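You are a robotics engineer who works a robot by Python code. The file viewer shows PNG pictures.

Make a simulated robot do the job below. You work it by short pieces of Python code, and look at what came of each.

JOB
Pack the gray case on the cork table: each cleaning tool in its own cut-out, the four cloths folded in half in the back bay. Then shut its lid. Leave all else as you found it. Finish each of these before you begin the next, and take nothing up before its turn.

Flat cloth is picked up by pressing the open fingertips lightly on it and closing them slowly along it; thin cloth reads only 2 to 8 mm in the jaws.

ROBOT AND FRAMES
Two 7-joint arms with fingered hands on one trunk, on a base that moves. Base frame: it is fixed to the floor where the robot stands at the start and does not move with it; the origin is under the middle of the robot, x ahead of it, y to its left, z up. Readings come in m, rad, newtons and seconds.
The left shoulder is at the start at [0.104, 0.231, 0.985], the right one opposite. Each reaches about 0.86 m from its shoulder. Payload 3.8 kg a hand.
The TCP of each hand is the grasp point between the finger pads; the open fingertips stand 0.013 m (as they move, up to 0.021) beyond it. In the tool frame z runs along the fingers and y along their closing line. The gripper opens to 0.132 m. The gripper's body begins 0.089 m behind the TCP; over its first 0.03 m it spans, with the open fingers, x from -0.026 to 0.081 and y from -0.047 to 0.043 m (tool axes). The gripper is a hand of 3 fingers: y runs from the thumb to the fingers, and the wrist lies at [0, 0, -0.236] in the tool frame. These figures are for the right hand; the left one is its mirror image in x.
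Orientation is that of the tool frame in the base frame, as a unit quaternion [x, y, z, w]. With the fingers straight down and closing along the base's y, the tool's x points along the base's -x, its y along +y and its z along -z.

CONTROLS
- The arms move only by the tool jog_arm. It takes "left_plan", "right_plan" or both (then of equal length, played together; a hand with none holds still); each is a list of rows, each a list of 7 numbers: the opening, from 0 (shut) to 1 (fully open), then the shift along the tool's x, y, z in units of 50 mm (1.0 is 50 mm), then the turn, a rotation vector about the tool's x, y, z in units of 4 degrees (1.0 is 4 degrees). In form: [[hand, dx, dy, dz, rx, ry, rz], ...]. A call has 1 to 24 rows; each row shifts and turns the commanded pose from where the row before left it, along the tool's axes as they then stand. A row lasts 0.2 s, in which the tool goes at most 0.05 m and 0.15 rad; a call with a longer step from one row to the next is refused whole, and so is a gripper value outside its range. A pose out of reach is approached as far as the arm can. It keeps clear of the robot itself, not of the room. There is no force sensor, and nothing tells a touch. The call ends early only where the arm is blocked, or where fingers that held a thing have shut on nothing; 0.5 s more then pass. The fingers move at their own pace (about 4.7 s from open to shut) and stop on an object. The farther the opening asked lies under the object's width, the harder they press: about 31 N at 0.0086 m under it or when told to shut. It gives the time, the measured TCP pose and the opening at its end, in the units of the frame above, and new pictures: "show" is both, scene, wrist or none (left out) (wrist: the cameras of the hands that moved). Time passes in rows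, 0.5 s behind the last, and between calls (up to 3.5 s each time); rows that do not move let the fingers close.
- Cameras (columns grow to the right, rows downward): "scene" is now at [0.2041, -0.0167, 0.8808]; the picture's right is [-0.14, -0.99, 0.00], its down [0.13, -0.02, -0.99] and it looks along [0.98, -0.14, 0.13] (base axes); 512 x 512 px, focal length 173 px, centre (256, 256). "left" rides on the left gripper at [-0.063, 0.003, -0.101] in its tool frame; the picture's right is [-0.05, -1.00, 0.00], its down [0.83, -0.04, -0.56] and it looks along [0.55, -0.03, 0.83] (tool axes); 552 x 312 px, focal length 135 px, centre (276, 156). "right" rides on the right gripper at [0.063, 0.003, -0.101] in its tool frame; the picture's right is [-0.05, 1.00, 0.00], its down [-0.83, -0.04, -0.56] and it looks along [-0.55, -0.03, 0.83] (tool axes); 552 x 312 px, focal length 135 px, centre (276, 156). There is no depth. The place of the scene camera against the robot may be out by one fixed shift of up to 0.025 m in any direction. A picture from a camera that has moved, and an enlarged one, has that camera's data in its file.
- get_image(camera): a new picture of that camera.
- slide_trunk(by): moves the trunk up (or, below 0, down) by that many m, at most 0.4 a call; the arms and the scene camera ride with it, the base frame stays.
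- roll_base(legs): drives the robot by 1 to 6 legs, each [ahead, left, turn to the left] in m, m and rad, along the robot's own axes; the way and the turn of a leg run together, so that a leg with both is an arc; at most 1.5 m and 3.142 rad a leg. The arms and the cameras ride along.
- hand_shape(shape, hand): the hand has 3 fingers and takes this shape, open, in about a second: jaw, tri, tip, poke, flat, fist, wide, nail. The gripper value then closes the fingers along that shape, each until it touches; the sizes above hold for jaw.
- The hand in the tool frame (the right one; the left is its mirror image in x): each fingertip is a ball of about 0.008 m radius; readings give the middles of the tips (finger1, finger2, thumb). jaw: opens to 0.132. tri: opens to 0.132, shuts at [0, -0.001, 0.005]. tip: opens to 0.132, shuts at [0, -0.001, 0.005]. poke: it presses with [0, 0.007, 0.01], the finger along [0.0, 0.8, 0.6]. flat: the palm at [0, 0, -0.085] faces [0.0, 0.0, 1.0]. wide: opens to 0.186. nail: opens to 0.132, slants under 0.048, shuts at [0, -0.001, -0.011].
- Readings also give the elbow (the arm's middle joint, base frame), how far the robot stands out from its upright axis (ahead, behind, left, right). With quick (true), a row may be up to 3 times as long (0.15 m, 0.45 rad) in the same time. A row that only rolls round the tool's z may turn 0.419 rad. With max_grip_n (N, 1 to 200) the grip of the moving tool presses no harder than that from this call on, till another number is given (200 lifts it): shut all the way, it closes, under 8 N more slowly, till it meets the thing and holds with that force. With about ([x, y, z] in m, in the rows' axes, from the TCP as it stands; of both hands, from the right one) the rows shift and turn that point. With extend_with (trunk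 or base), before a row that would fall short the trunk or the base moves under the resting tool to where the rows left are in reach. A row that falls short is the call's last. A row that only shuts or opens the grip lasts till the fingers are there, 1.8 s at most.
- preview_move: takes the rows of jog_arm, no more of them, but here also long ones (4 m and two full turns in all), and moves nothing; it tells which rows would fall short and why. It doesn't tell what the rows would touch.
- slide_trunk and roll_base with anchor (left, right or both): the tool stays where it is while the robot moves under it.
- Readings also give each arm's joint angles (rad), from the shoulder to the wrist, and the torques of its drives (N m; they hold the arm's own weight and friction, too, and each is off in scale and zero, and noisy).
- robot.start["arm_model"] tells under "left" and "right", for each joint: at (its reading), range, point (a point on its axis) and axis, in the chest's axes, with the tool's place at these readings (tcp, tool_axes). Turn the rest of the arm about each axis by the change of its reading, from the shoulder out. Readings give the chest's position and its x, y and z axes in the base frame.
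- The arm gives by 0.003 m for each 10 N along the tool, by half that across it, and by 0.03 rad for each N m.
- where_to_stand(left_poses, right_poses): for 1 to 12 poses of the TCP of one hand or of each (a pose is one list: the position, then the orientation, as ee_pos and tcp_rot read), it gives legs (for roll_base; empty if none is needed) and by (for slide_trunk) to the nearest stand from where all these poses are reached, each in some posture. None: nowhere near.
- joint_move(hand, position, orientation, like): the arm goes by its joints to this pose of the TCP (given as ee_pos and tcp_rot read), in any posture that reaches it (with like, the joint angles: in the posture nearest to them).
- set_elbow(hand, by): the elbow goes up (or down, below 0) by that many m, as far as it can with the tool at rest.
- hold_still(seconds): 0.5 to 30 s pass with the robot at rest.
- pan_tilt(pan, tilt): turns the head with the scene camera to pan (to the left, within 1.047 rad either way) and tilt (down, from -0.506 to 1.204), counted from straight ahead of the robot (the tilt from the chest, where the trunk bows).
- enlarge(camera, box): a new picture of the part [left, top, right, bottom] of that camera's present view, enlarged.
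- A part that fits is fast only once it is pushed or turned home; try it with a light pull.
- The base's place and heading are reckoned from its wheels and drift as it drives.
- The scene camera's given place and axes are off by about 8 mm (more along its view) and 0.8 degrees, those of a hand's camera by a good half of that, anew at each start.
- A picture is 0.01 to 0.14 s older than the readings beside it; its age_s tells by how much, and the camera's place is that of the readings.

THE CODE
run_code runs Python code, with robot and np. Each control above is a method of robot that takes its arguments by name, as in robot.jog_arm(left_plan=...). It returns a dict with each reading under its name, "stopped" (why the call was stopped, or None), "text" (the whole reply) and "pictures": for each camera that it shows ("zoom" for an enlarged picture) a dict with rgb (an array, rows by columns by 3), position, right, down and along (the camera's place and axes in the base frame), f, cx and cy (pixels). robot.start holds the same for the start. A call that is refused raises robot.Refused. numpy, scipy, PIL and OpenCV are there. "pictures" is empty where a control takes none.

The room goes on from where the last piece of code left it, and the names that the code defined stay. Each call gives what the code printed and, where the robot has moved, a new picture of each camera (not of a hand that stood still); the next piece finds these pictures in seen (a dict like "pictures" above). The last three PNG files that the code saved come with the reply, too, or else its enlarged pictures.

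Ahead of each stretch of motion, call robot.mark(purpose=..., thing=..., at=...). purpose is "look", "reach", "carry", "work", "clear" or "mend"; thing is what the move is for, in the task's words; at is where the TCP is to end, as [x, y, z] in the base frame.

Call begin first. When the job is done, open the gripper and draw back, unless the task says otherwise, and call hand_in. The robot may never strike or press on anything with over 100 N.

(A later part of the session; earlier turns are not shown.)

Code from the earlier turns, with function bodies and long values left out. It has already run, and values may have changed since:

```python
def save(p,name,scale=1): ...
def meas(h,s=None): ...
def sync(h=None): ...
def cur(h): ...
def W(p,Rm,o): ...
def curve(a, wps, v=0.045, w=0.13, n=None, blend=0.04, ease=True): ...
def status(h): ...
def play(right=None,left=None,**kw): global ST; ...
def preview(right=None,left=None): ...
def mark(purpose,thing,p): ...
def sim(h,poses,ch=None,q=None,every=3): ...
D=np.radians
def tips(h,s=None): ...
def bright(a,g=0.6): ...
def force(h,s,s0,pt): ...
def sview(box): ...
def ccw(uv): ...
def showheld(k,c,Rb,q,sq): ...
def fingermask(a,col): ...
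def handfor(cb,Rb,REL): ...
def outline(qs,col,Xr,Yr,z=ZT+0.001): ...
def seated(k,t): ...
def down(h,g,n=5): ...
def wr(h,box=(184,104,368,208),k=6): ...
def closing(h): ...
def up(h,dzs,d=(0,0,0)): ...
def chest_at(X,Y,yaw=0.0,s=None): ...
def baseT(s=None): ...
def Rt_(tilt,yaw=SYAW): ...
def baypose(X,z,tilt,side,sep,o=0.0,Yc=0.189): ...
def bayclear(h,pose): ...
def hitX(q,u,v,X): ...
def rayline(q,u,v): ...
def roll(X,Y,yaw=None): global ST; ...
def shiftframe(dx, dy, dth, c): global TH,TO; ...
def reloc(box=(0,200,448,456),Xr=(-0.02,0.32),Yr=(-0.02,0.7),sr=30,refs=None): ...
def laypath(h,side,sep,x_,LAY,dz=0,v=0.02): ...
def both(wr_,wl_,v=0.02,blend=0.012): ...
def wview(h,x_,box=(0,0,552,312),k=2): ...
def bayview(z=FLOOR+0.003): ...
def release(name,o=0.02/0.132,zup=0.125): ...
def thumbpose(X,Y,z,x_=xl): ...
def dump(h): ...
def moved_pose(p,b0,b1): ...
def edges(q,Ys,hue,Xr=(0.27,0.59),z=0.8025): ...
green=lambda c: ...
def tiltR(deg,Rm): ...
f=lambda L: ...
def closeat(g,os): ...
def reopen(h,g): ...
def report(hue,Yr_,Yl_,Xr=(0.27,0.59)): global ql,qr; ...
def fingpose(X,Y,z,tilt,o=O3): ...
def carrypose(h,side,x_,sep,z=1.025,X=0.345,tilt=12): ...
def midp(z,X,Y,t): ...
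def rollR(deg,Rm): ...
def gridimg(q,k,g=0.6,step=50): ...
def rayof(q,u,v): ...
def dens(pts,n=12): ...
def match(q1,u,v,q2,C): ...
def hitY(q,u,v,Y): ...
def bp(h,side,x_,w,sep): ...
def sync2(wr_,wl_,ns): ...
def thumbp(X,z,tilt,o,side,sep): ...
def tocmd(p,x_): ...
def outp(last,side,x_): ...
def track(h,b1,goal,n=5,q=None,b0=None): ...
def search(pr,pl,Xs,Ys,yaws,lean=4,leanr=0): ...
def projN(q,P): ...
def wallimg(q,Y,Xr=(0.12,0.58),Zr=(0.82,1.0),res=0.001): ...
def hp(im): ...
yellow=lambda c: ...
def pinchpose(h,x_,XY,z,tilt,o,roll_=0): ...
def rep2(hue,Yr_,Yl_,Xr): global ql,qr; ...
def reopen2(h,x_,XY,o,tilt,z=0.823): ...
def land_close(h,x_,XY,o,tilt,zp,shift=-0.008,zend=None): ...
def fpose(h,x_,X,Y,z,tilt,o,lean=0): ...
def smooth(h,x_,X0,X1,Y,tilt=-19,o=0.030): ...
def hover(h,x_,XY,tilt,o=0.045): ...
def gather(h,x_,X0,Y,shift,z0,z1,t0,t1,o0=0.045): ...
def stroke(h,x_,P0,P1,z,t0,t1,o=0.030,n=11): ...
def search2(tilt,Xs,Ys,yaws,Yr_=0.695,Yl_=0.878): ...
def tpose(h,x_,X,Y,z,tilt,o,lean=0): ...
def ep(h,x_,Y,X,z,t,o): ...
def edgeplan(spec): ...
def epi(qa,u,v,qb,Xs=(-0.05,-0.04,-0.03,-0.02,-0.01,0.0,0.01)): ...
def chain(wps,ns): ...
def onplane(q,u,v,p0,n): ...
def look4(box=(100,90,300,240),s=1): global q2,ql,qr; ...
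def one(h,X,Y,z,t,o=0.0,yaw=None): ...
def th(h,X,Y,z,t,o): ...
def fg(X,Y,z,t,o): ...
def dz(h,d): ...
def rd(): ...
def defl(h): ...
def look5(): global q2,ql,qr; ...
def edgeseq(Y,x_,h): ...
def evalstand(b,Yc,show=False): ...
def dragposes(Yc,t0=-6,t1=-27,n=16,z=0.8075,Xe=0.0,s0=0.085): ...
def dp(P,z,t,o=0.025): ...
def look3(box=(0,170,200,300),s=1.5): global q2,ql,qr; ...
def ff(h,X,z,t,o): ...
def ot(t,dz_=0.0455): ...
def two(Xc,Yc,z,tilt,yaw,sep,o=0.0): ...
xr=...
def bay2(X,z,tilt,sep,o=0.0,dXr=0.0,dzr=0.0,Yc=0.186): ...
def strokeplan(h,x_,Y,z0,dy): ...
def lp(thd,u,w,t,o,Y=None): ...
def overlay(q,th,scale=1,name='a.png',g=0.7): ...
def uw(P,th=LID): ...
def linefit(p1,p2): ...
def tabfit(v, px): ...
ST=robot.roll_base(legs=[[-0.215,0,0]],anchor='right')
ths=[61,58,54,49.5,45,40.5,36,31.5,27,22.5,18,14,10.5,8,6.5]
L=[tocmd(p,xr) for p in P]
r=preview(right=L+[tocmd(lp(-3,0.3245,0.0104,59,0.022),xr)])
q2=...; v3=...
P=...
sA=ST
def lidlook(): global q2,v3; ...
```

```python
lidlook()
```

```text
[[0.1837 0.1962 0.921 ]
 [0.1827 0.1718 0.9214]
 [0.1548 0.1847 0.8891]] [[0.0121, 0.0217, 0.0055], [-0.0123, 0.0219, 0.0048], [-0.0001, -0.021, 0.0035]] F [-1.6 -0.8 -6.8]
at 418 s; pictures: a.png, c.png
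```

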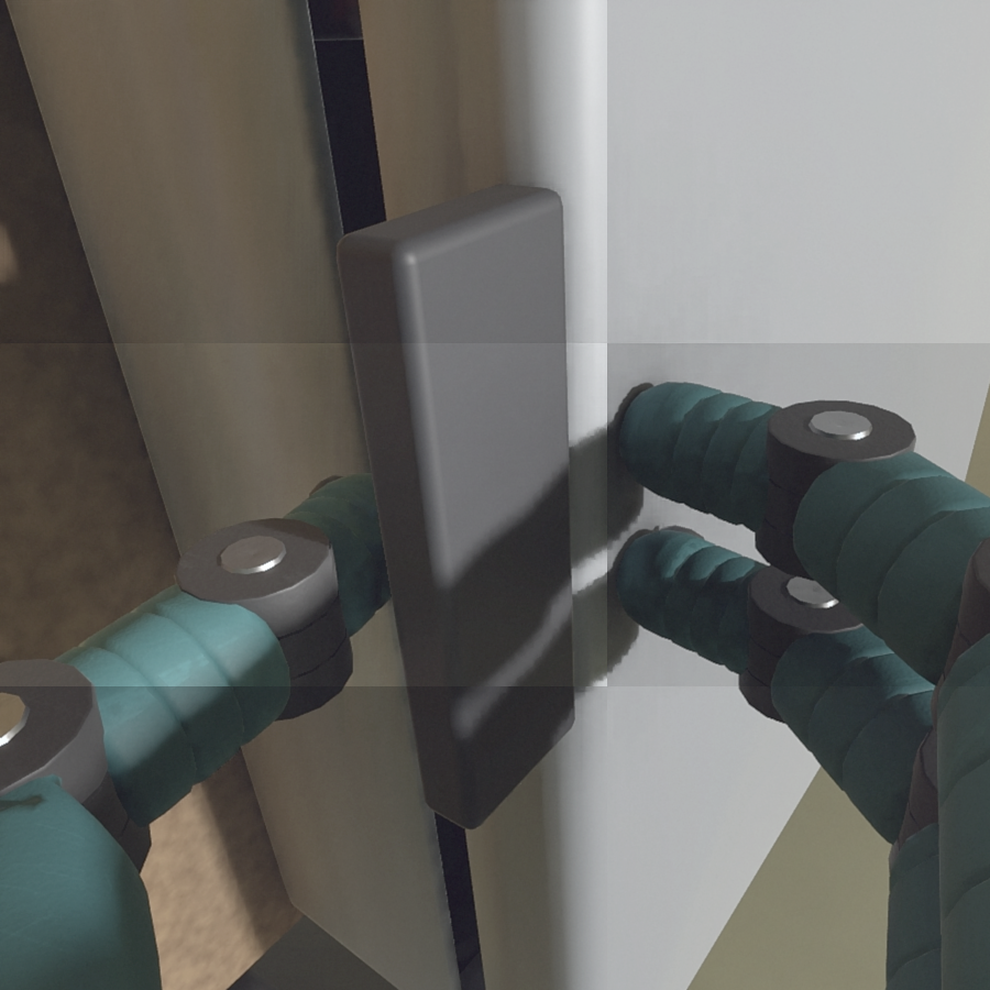

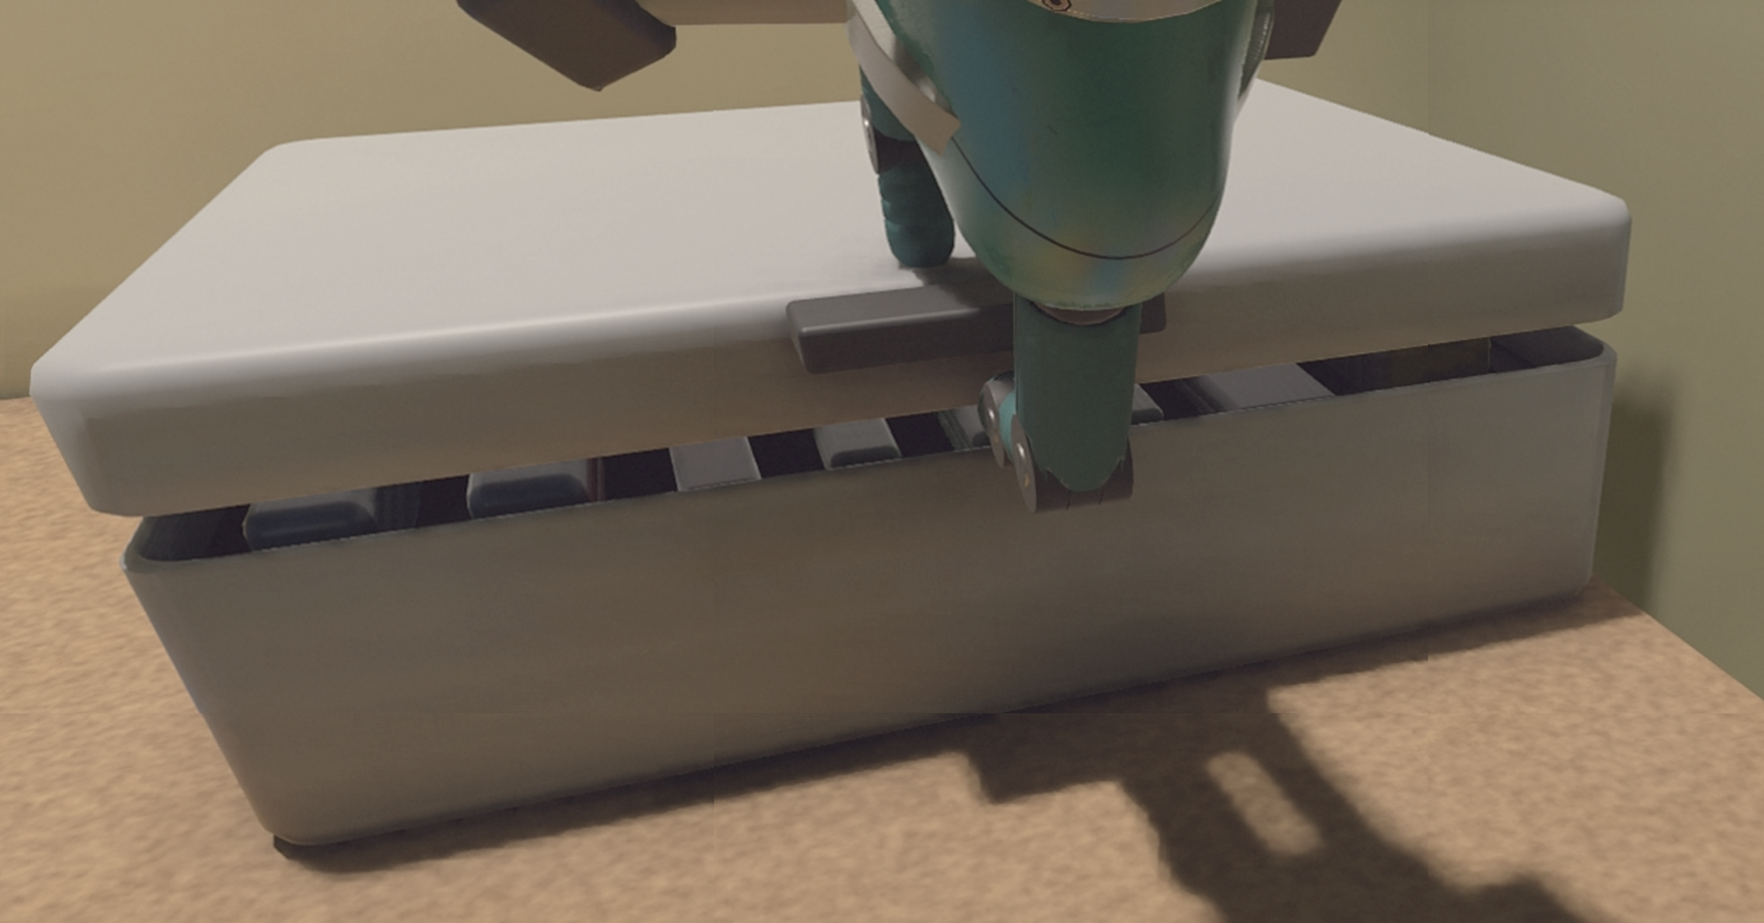

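```python
p=cur('right')[0]+xr[:3]
mark('work','lid of the gray case',p+np.array([0,0,-0.009]))
play(right=[dz('right',-0.003),dz('right',-0.006),dz('right',-0.009)])
lidlook()
```

```text
t 418.8
right T [0.1634 0.1884 0.8963] err mm [-0.4 -0.1  3.9] ang 0.011 open 0.0262 q [1.414, 0.853, -1.466, 1.997, 0.386, -1.356, 1.724] elb [-0.075 -0.091  1.126]
[[0.1827 0.1961 0.9129]
 [0.1819 0.1717 0.9129]
 [0.155  0.185  0.8814]] [[0.0119, 0.0207, 0.0049], [-0.0125, 0.0207, 0.0046], [-0.0001, -0.021, 0.0035]] F [ -0.    0.5 -10.6]
at 419 s; pictures: scene, right, a.png, c.png
```

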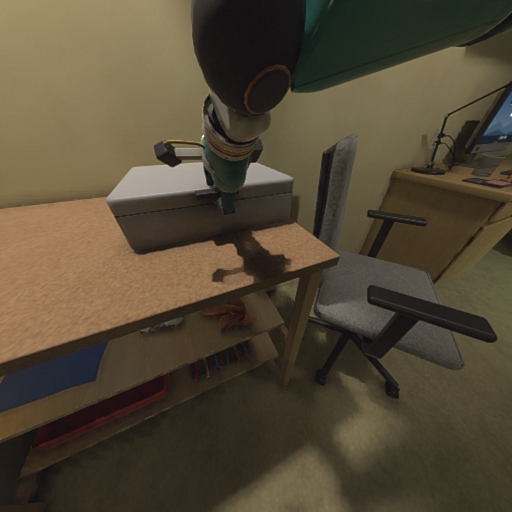

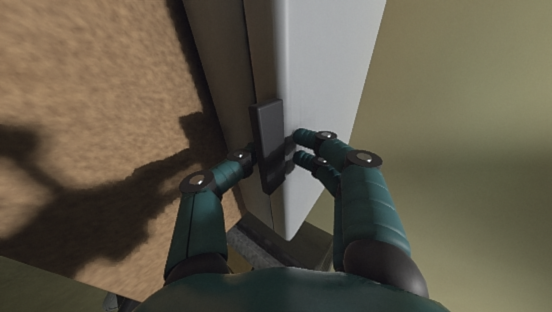

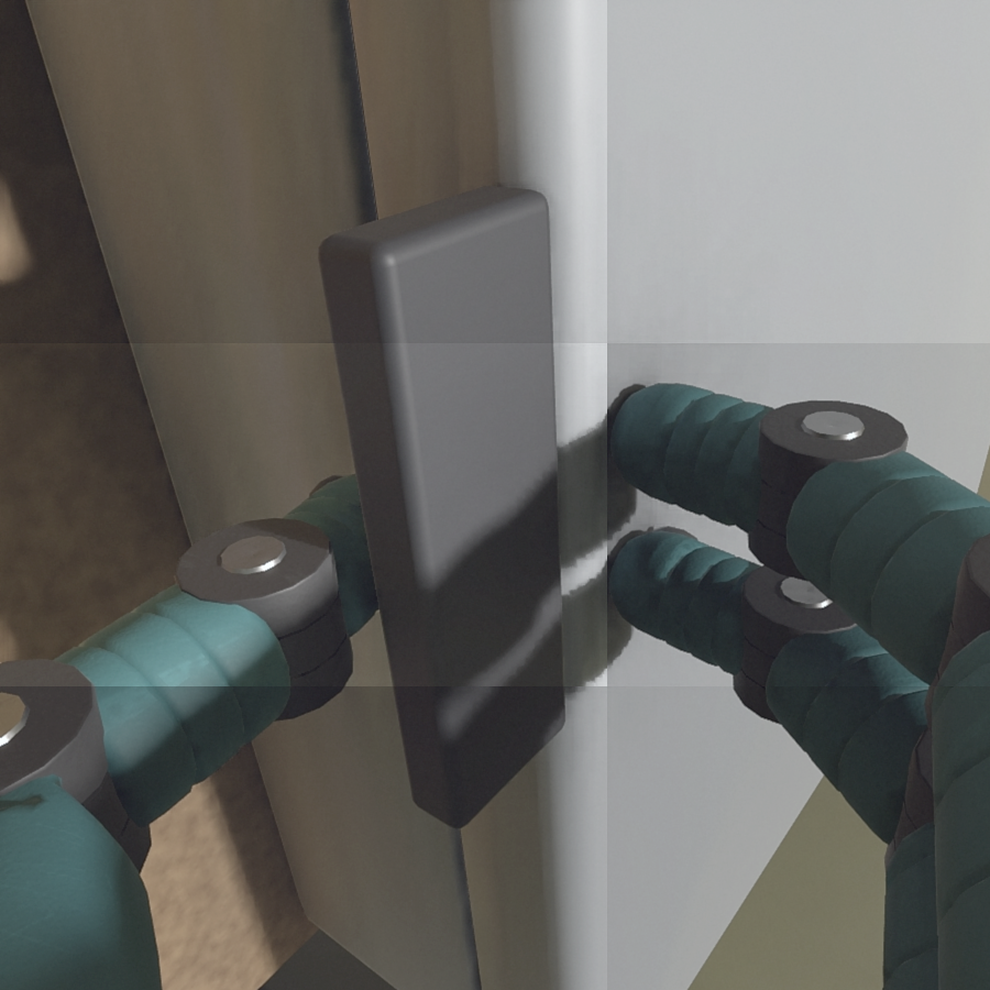

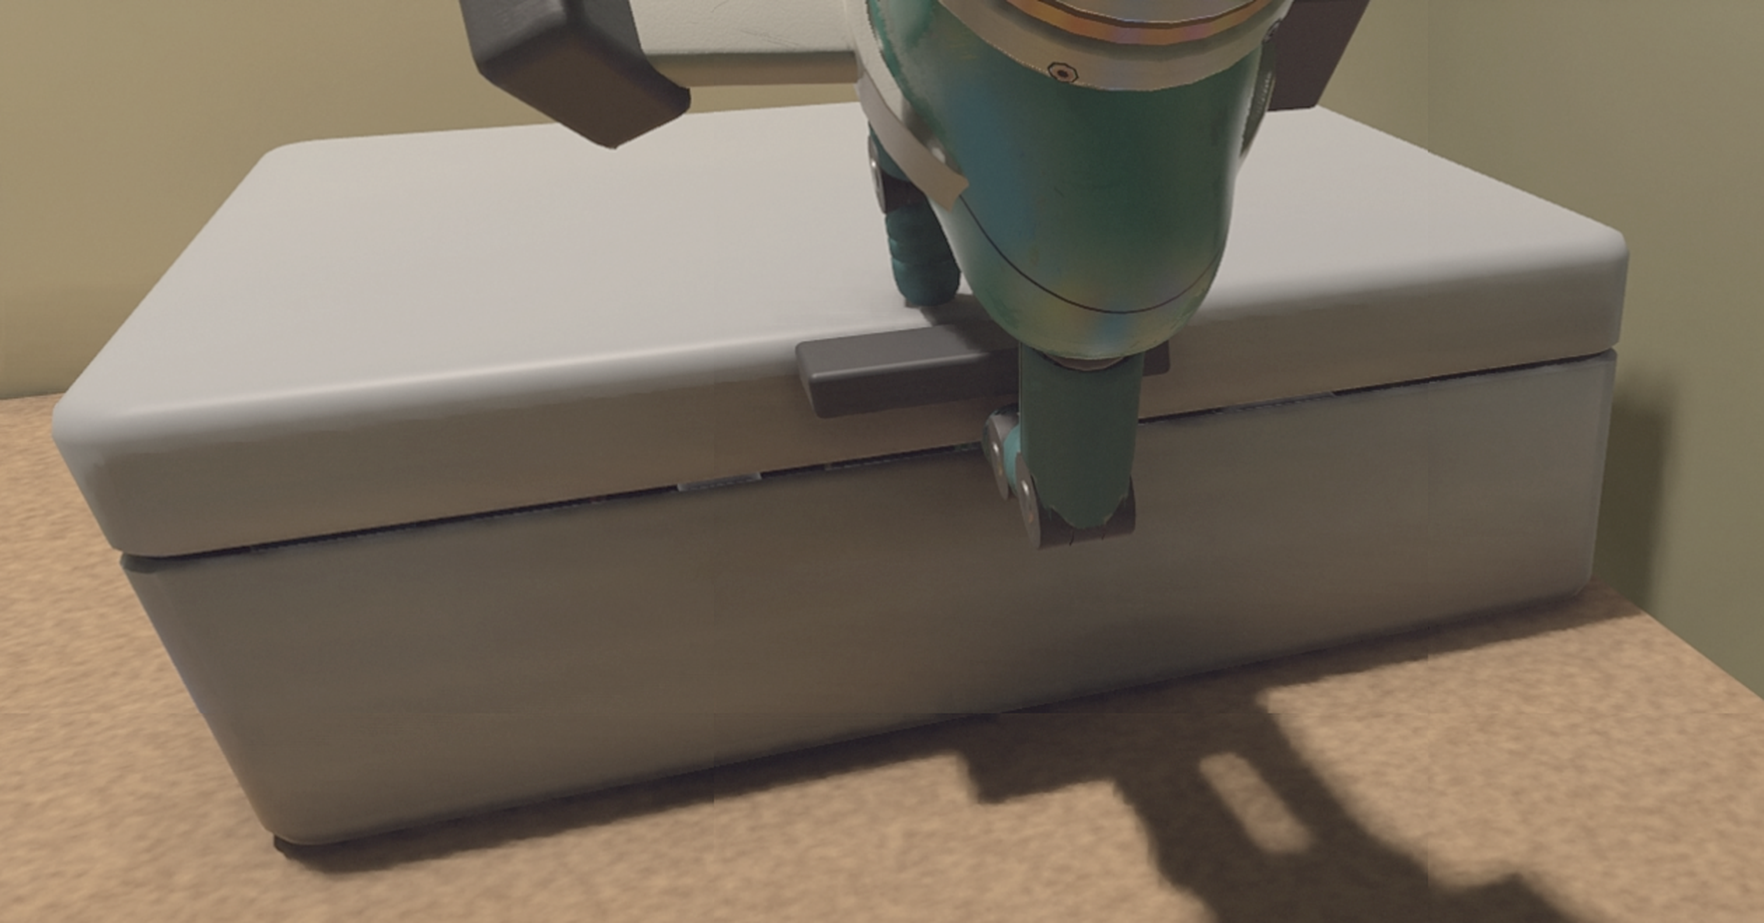

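```python
q_prev=q2
p=cur('right')[0]+xr[:3]
mark('work','lid of the gray case',p+np.array([0,0,-0.006]))
play(right=[dz('right',-0.003),dz('right',-0.006)])
lidlook()
```

```text
t 419.6
right T [0.1627 0.1885 0.8941] err mm [-1.1 -0.   7.7] ang 0.020 open 0.0266 q [1.403, 0.848, -1.47, 1.991, 0.368, -1.356, 1.73] elb [-0.076 -0.091  1.122]
[[0.1823 0.1963 0.9121]
 [0.1828 0.1724 0.9116]
 [0.1545 0.1851 0.8791]] [[0.012, 0.0219, 0.0045], [-0.0119, 0.0223, 0.0055], [-0.0001, -0.021, 0.0035]] F [  0.7   0.6 -18.4]
at 420 s; pictures: scene, a.png, c.png
```

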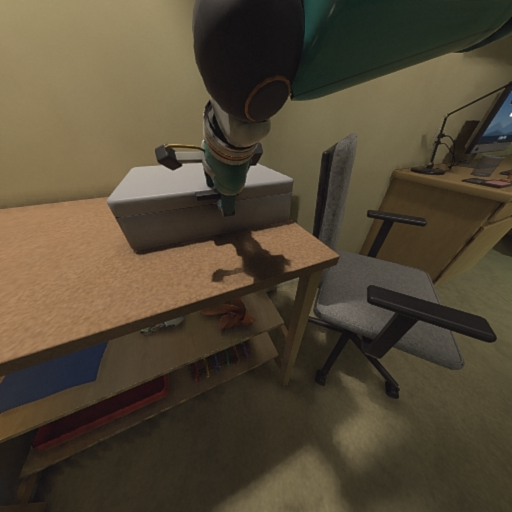

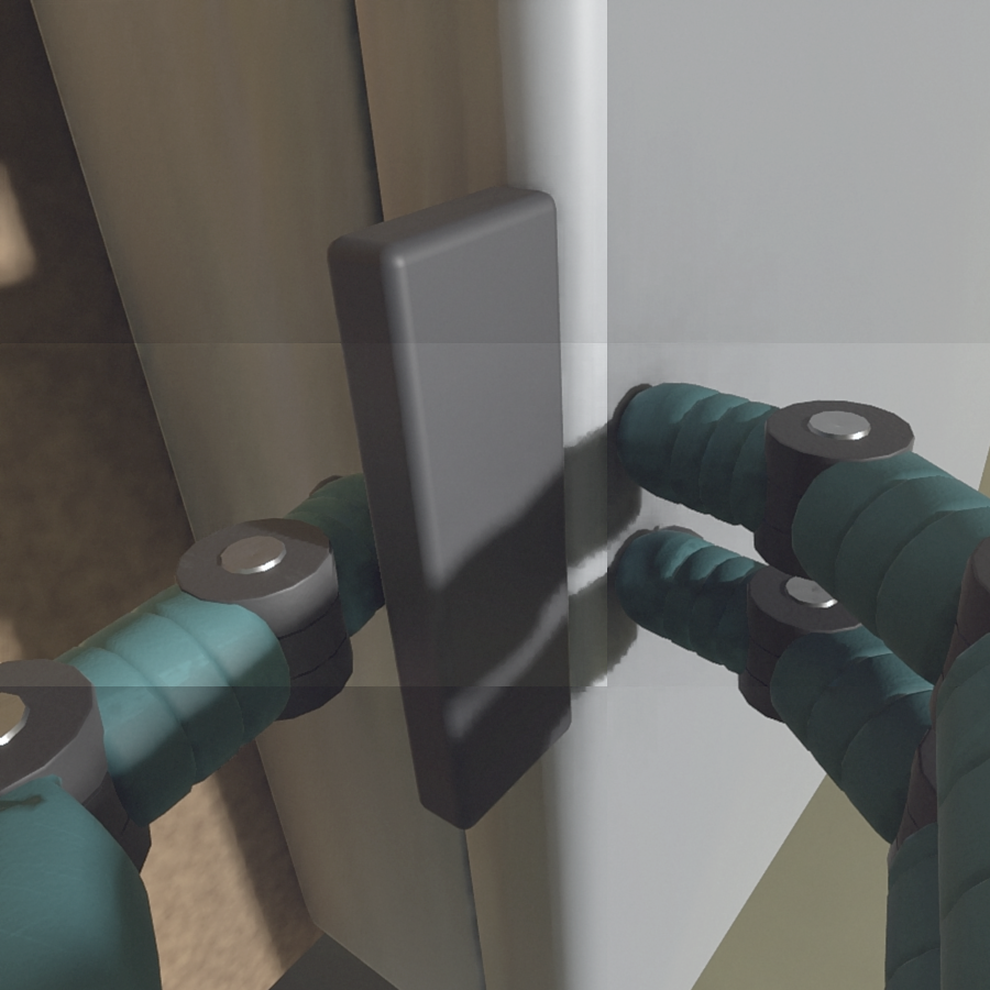

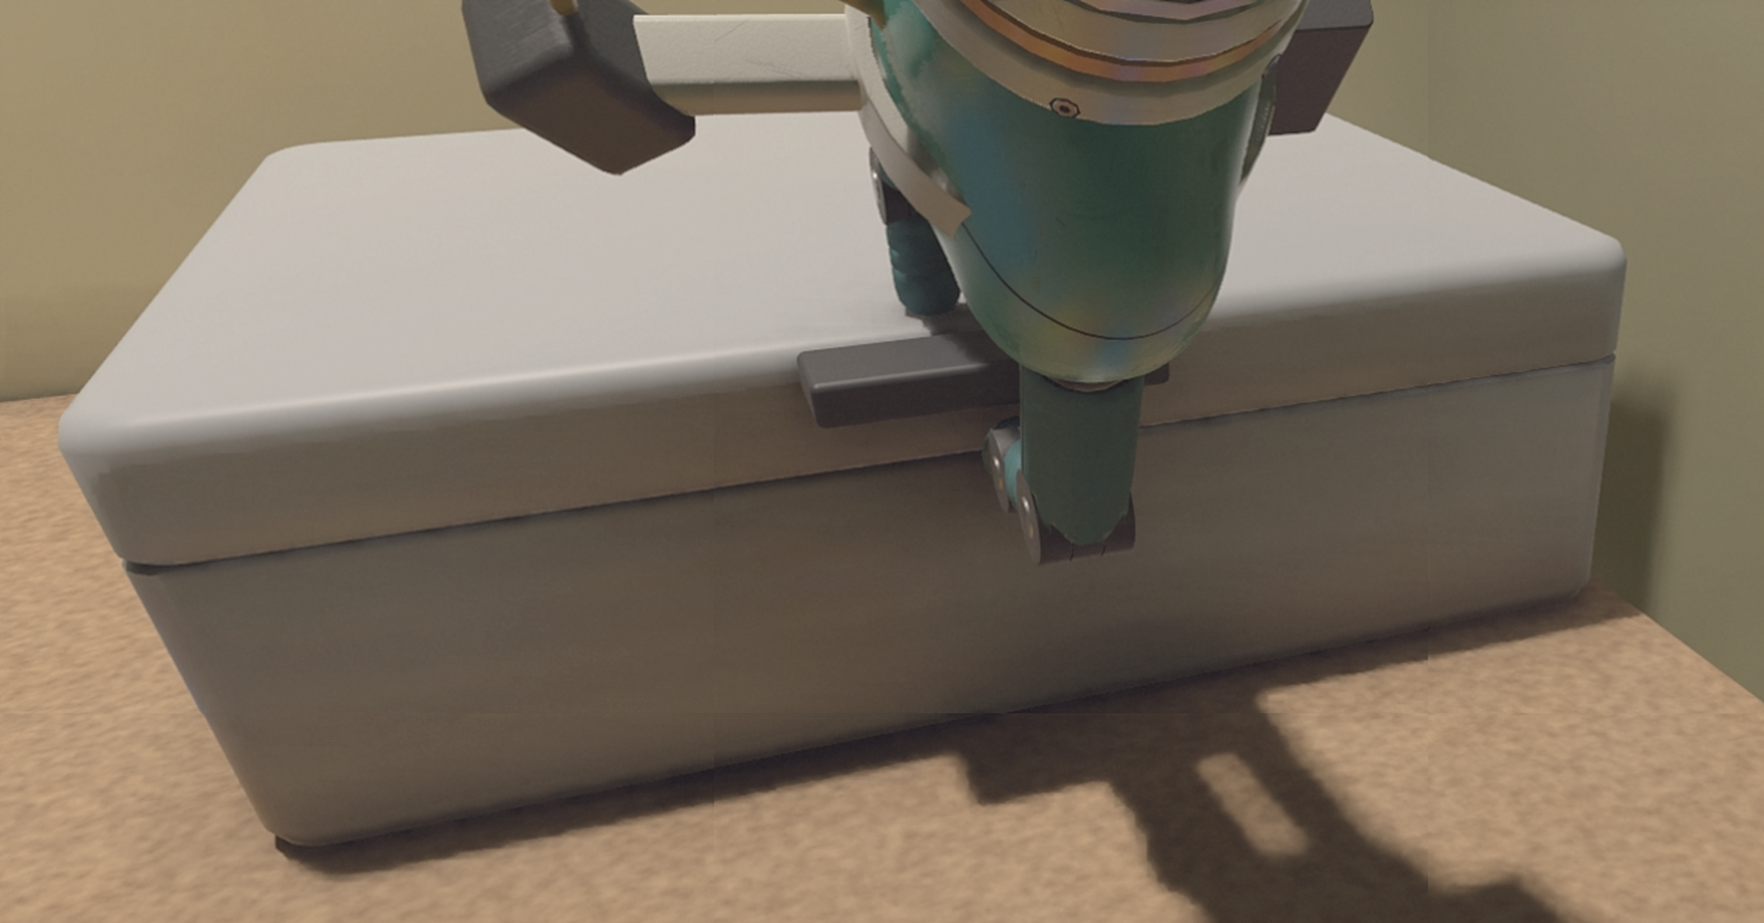

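```python
q_pressed=q2
p=cur('right')[0]+xr[:3]
mark('work','lid of the gray case',p+np.array([0,0,0.0115]))
play(right=[dz('right',0.004),dz('right',0.008),dz('right',0.0115)])
lidlook()
```

```text
t 420.6
right T [0.1641 0.1886 0.8984] err mm [ 0.3 -0.   0.5] ang 0.003 open 0.0234 q [1.415, 0.857, -1.456, 1.997, 0.401, -1.358, 1.712] elb [-0.075 -0.092  1.126]
[[0.1815 0.1958 0.9133]
 [0.1817 0.1716 0.9134]
 [0.1556 0.185  0.8836]] [[0.0113, 0.0183, 0.0044], [-0.0128, 0.0189, 0.0048], [-0.0001, -0.021, 0.0035]] F [-2.4 -1.  -0.9]
at 421 s; pictures: scene, right, a.png, c.png
```

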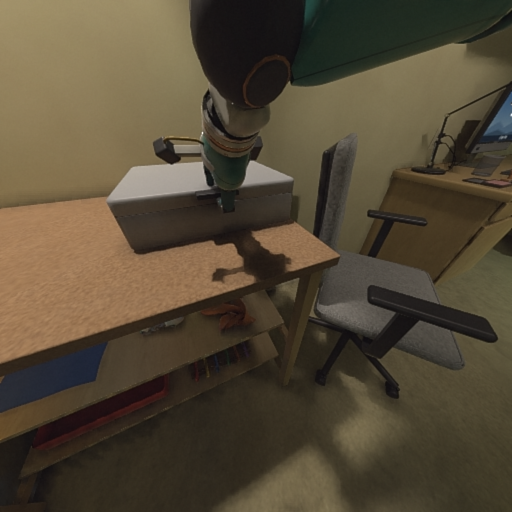

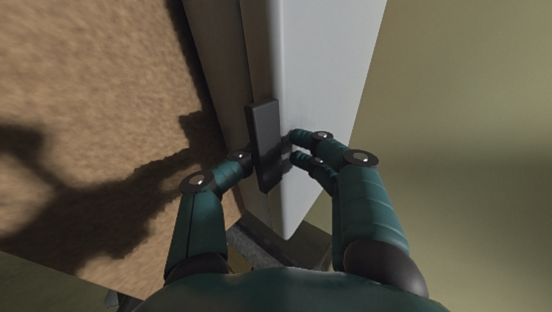

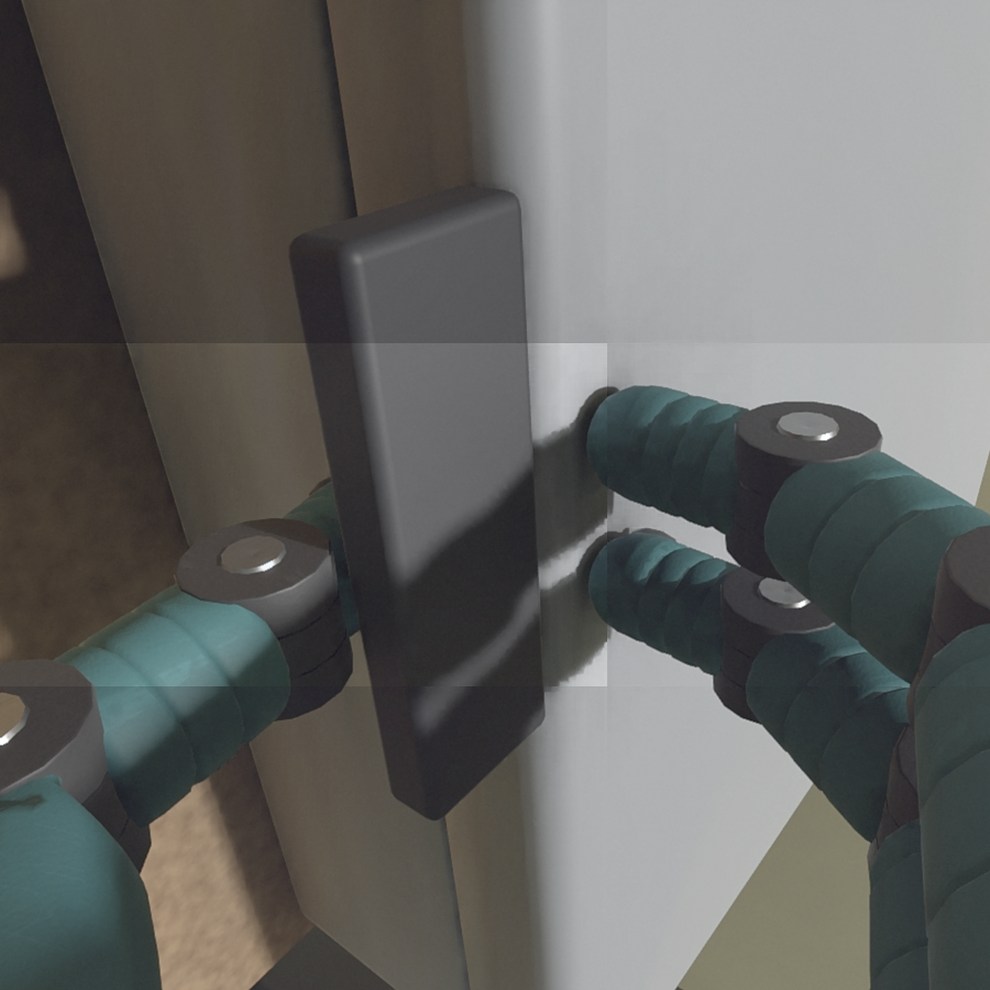

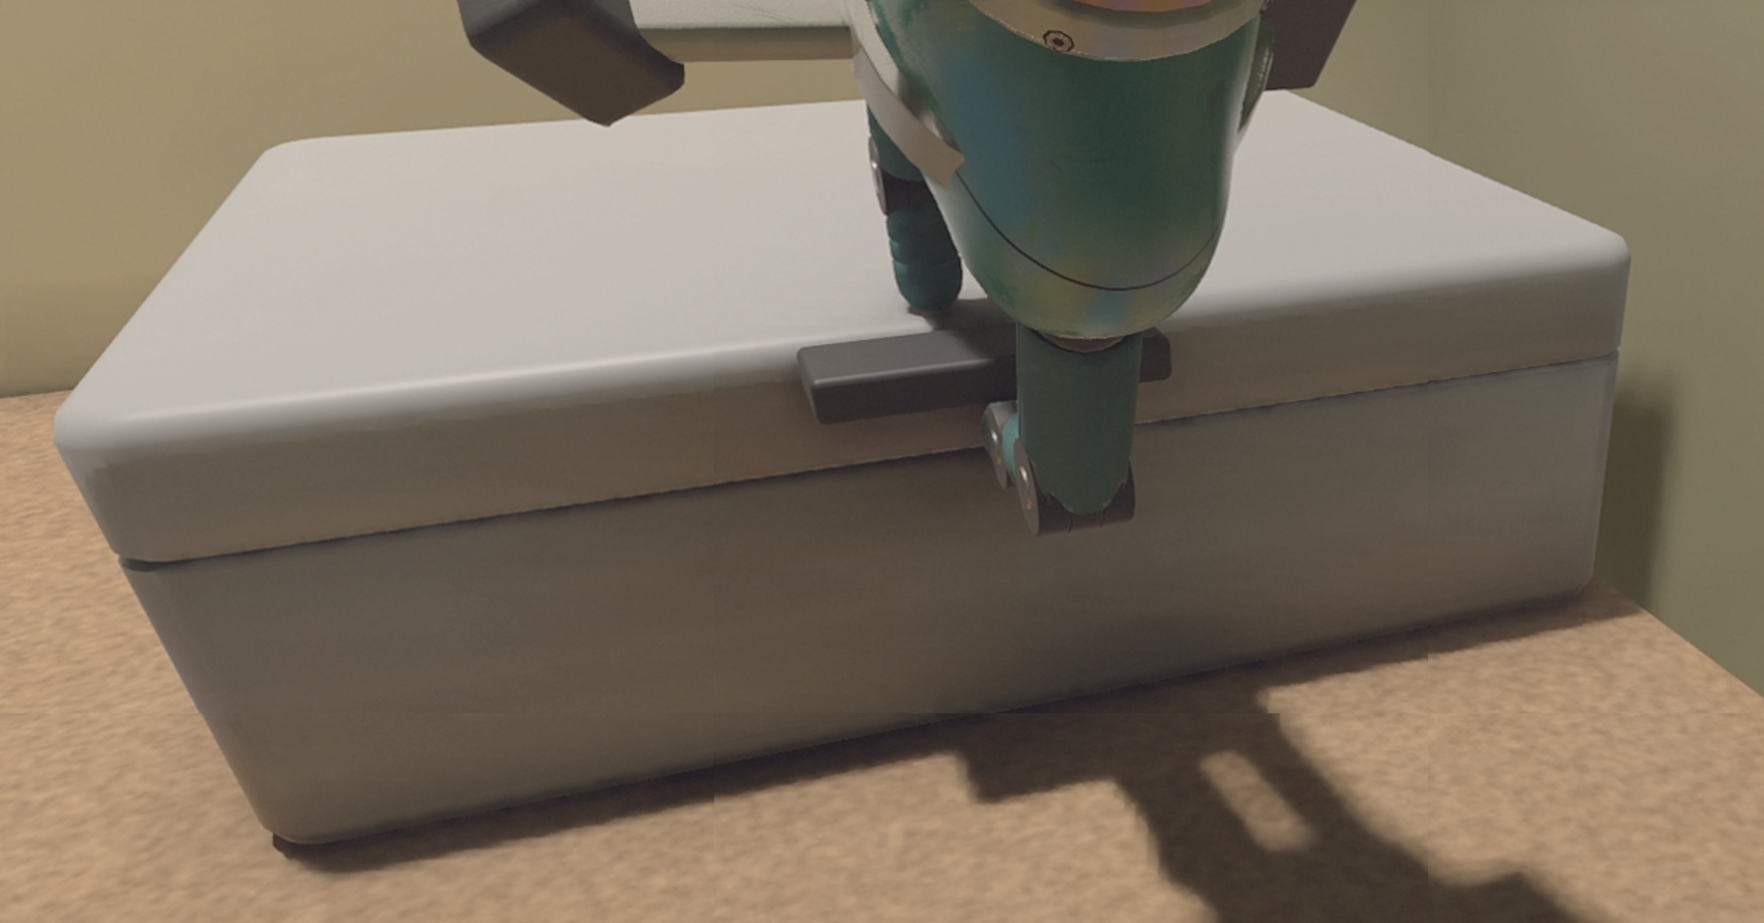

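```python
q_free=q2
p=cur('right')[0]+xr[:3]
mark('work','lid of the gray case',p+np.array([0,0,0.004]))
play(right=[dz('right',0.002),dz('right',0.004)])
lidlook()
```

```text
t 421.4
right T [0.1639 0.1884 0.9013] err mm [ 0.1 -0.2 -0.6] ang 0.003 open 0.0266 q [1.419, 0.86, -1.452, 2.002, 0.41, -1.361, 1.707] elb [-0.075 -0.092  1.128]
[[0.1826 0.1968 0.9171]
 [0.1828 0.1726 0.9188]
 [0.1539 0.1848 0.8832]] [[0.0126, 0.0198, 0.0048], [-0.0116, 0.0216, 0.0042], [-0.0002, -0.0244, 0.0045]] F [-2.8 -1.   5.3]
at 421 s; pictures: scene, right, a.png, c.png
```

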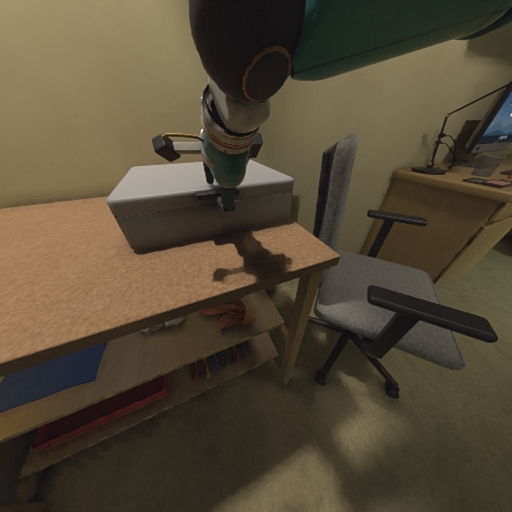

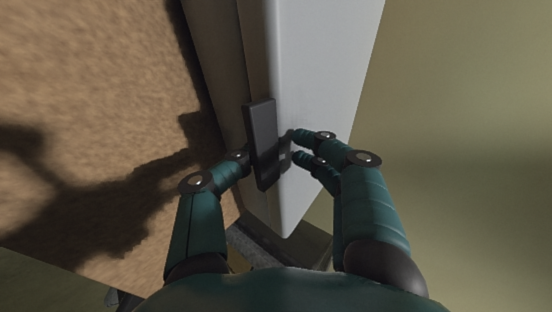

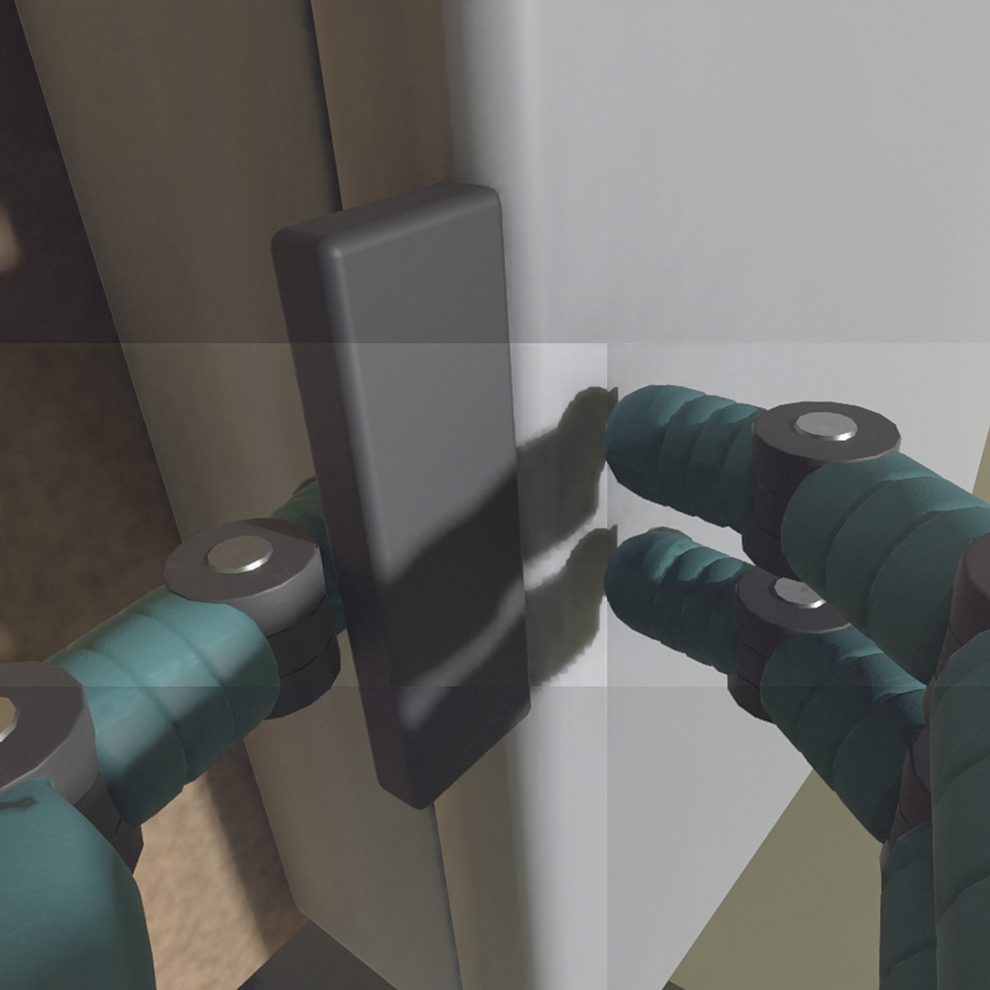

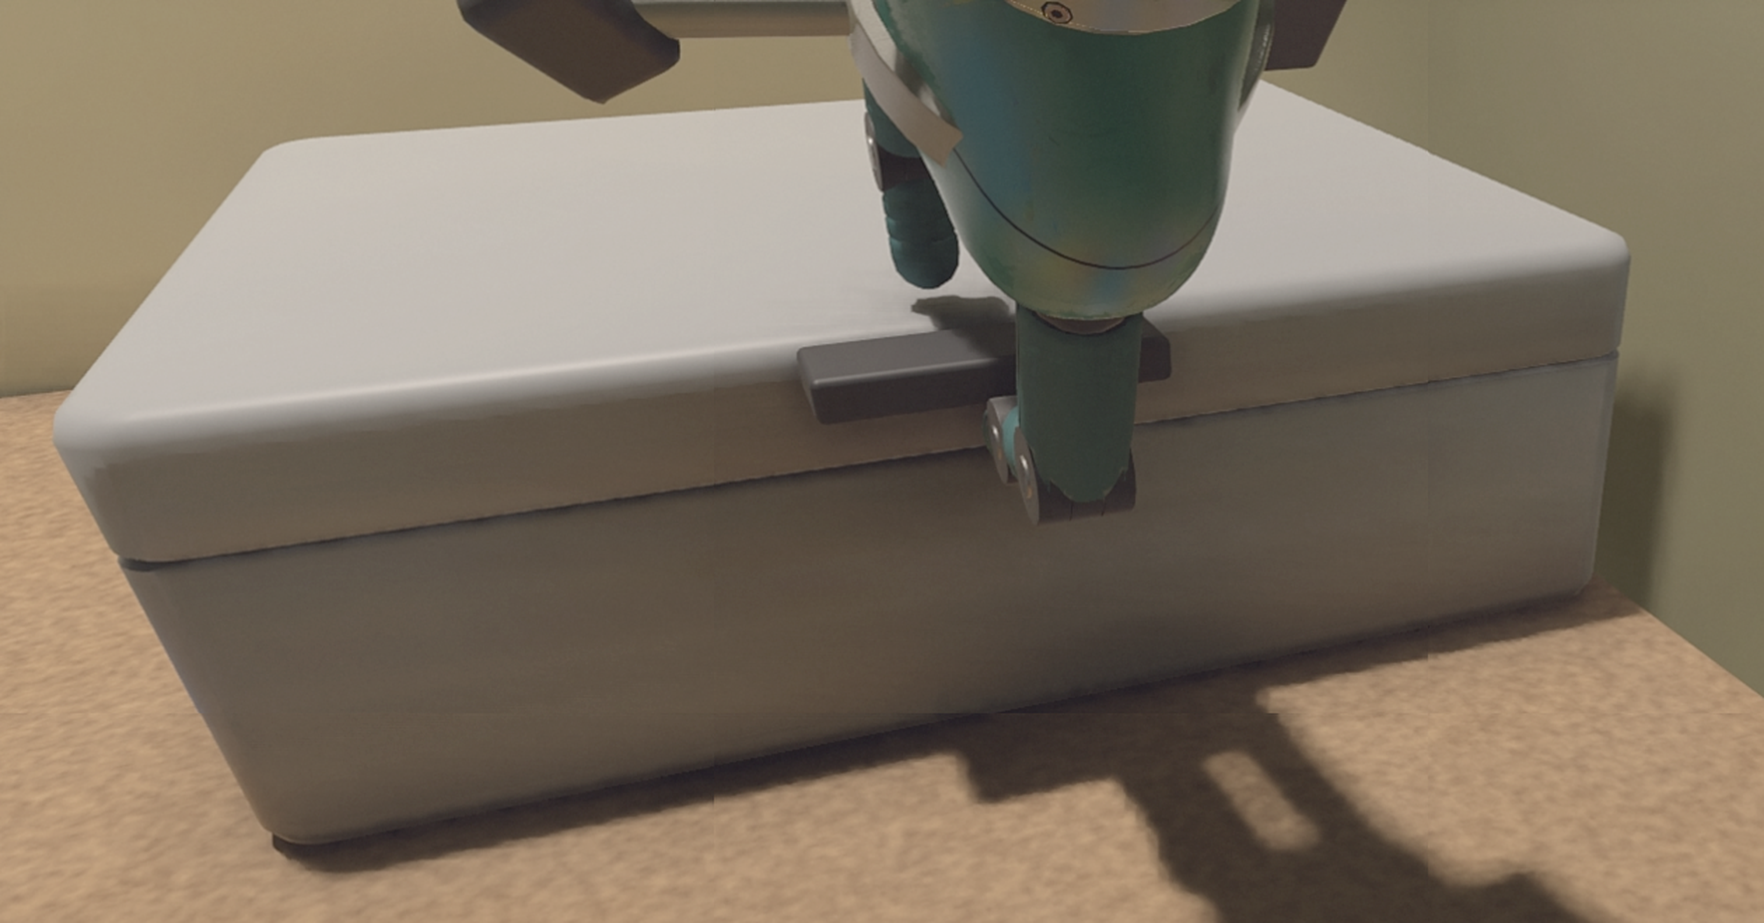

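```python
print(cur('right'),cur('left'))
```

```text
(array([0.1638, 0.1886, 0.9019]), array([[ 0.0182,  0.6382,  0.7697],
       [ 0.9998, -0.0135, -0.0125],
       [ 0.0024,  0.7698, -0.6383]]), 0.19696969696969696) (array([0.0311, 0.5215, 0.9722]), array([[-0.0836,  0.9803,  0.1792],
       [ 0.9965,  0.0822,  0.0151],
       [ 0.0001,  0.1798, -0.9837]]), 0.2)
at 421 s; pictures: none, as the robot has not moved
```

```python
c=cur('right')
P1=W(c[0]+np.array([-0.001,0,-0.003]),c[1],0.4)
P2=W(c[0]+np.array([-0.004,0,-0.003]),c[1],1.0)
pathR=[P1,P2]+curve(P2,[W((0.135,0.192,0.906),Rt_(45),1.0),W((0.10,0.20,0.96),Rt_(30),1.0),W((0.07,0.205,1.02),Rt_(16),1.0)],v=0.02,w=0.07,blend=0.03)
cl=cur('left');pathL=[W(cl[0],cl[1],1.0)]
o=0.026
for i,p in enumerate(pathR):
    o=min(0.132,o+0.0056)
    th=p[0]+p[1]@np.array([0,-0.009-o/2,0.004]);fi=p[0]+p[1]@np.array([0,0.008+o/2,0.005]);wr=p[0]-0.236*p[1][:,2]
    print(i,p[0].round(3),'thumb',th.round(3),'fing',fi.round(3),'d',round(np.linalg.norm(wr-np.array([-0.2885,0.0665,1.185])),3))
r=preview(right=pathR,left=pathL)
```

```text
0 [0.163 0.189 0.899] thumb [0.15  0.189 0.877] fing [0.182 0.188 0.914] d 0.327
1 [0.16  0.189 0.899] thumb [0.145 0.189 0.875] fing [0.181 0.188 0.916] d 0.324
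2 [0.151 0.19  0.901] thumb [0.134 0.19  0.876] fing [0.174 0.189 0.92 ] d 0.318
3 [0.135 0.192 0.909] thumb [0.115 0.192 0.882] fing [0.162 0.192 0.928] d 0.308
4 [0.125 0.194 0.921] thumb [0.101 0.195 0.895] fing [0.155 0.194 0.94 ] d 0.303
5 [0.116 0.196 0.935] thumb [0.088 0.197 0.908] fing [0.149 0.196 0.954] d 0.301
6 [0.107 0.198 0.949] thumb [0.075 0.199 0.922] fing [0.144 0.198 0.967] d 0.301
7 [0.099 0.2   0.963] thumb [0.062 0.201 0.938] fing [0.139 0.199 0.98 ] d 0.304
8 [0.09  0.202 0.979] thumb [0.05  0.202 0.955] fing [0.134 0.201 0.995] d 0.309
9 [0.082 0.203 0.995] thumb [0.037 0.204 0.973] fing [0.13  0.202 1.009] d 0.317
10 [0.074 0.204 1.012] thumb [0.025 0.205 0.992] fing [0.125 0.203 1.023] d 0.326
11 [0.07  0.205 1.02 ] thumb [0.018 0.206 1.001] fing [0.124 0.204 1.03 ] d 0.331
every row is in reach
left fingertips at the last pose, as now bent (base frame): [[0.606, 0.043, 0.97], [0.601, 0.066, 0.971], [0.561, 0.046, 0.964]]
right fingertips at the last pose, as now bent (base frame): [[0.677, -0.245, 1.02], [0.68, -0.269, 1.021], [0.636, -0.262, 1.008]]
at 421 s; pictures: scene
```

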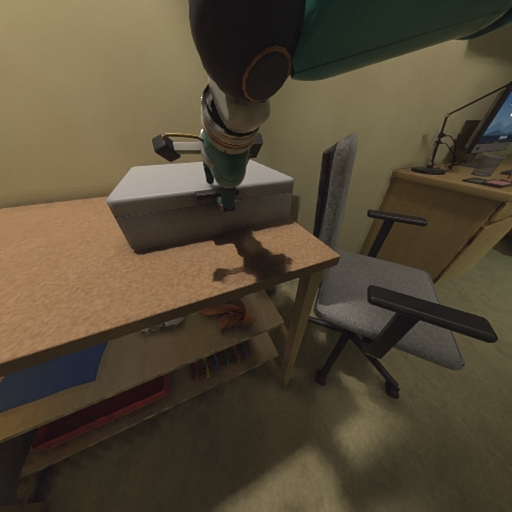

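```python
mark('clear','lid of the gray case',pathR[-1][0])
play(right=pathR,left=pathL)
print(ST['right_gripper'] if 'right_gripper' in ST else [k for k in ST])
q3=sview((100,150,310,260));save(bright(q3['rgb'],0.7),'c.png',1.4)
```

```text
t 424.1
right T [0.0698 0.2053 1.0199] err mm [-0.2  0.3 -0.1] ang 0.006 open 0.1318 q [1.705, 0.925, -1.176, 1.97, 1.442, -1.59, 1.424] elb [-0.068 -0.083  1.225]
left T [0.0313 0.5212 0.972 ] err mm [ 0.2 -0.3 -0.2] ang 0.000 open 0.1315 q [2.3, 1.255, -2.18, 2.149, 1.691, -0.956, 1.267] elb [-0.16   0.731  1.353]
['stopped', 'text', 't', 'left_ee_pos', 'left_tcp_rot', 'left_opening', 'left_shape', 'left_fingertips', 'left_joint angles', 'left_joint torques', 'left_elbow', 'right_ee_pos', 'right_tcp_rot', 'right_opening', 'right_shape', 'right_fingertips', 'right_joint angles', 'right_joint torques', 'right_elbow', "left joints allow a turn about the tool's z of", "right joints allow a turn about the tool's z of", 'trunk travel left (down, up)', 'robot x, y, heading', 'stands out', 'chest position', 'chest axes', 'head pan, tilt', 'pictures']
at 424 s; pictures: scene, right, left, c.png
```

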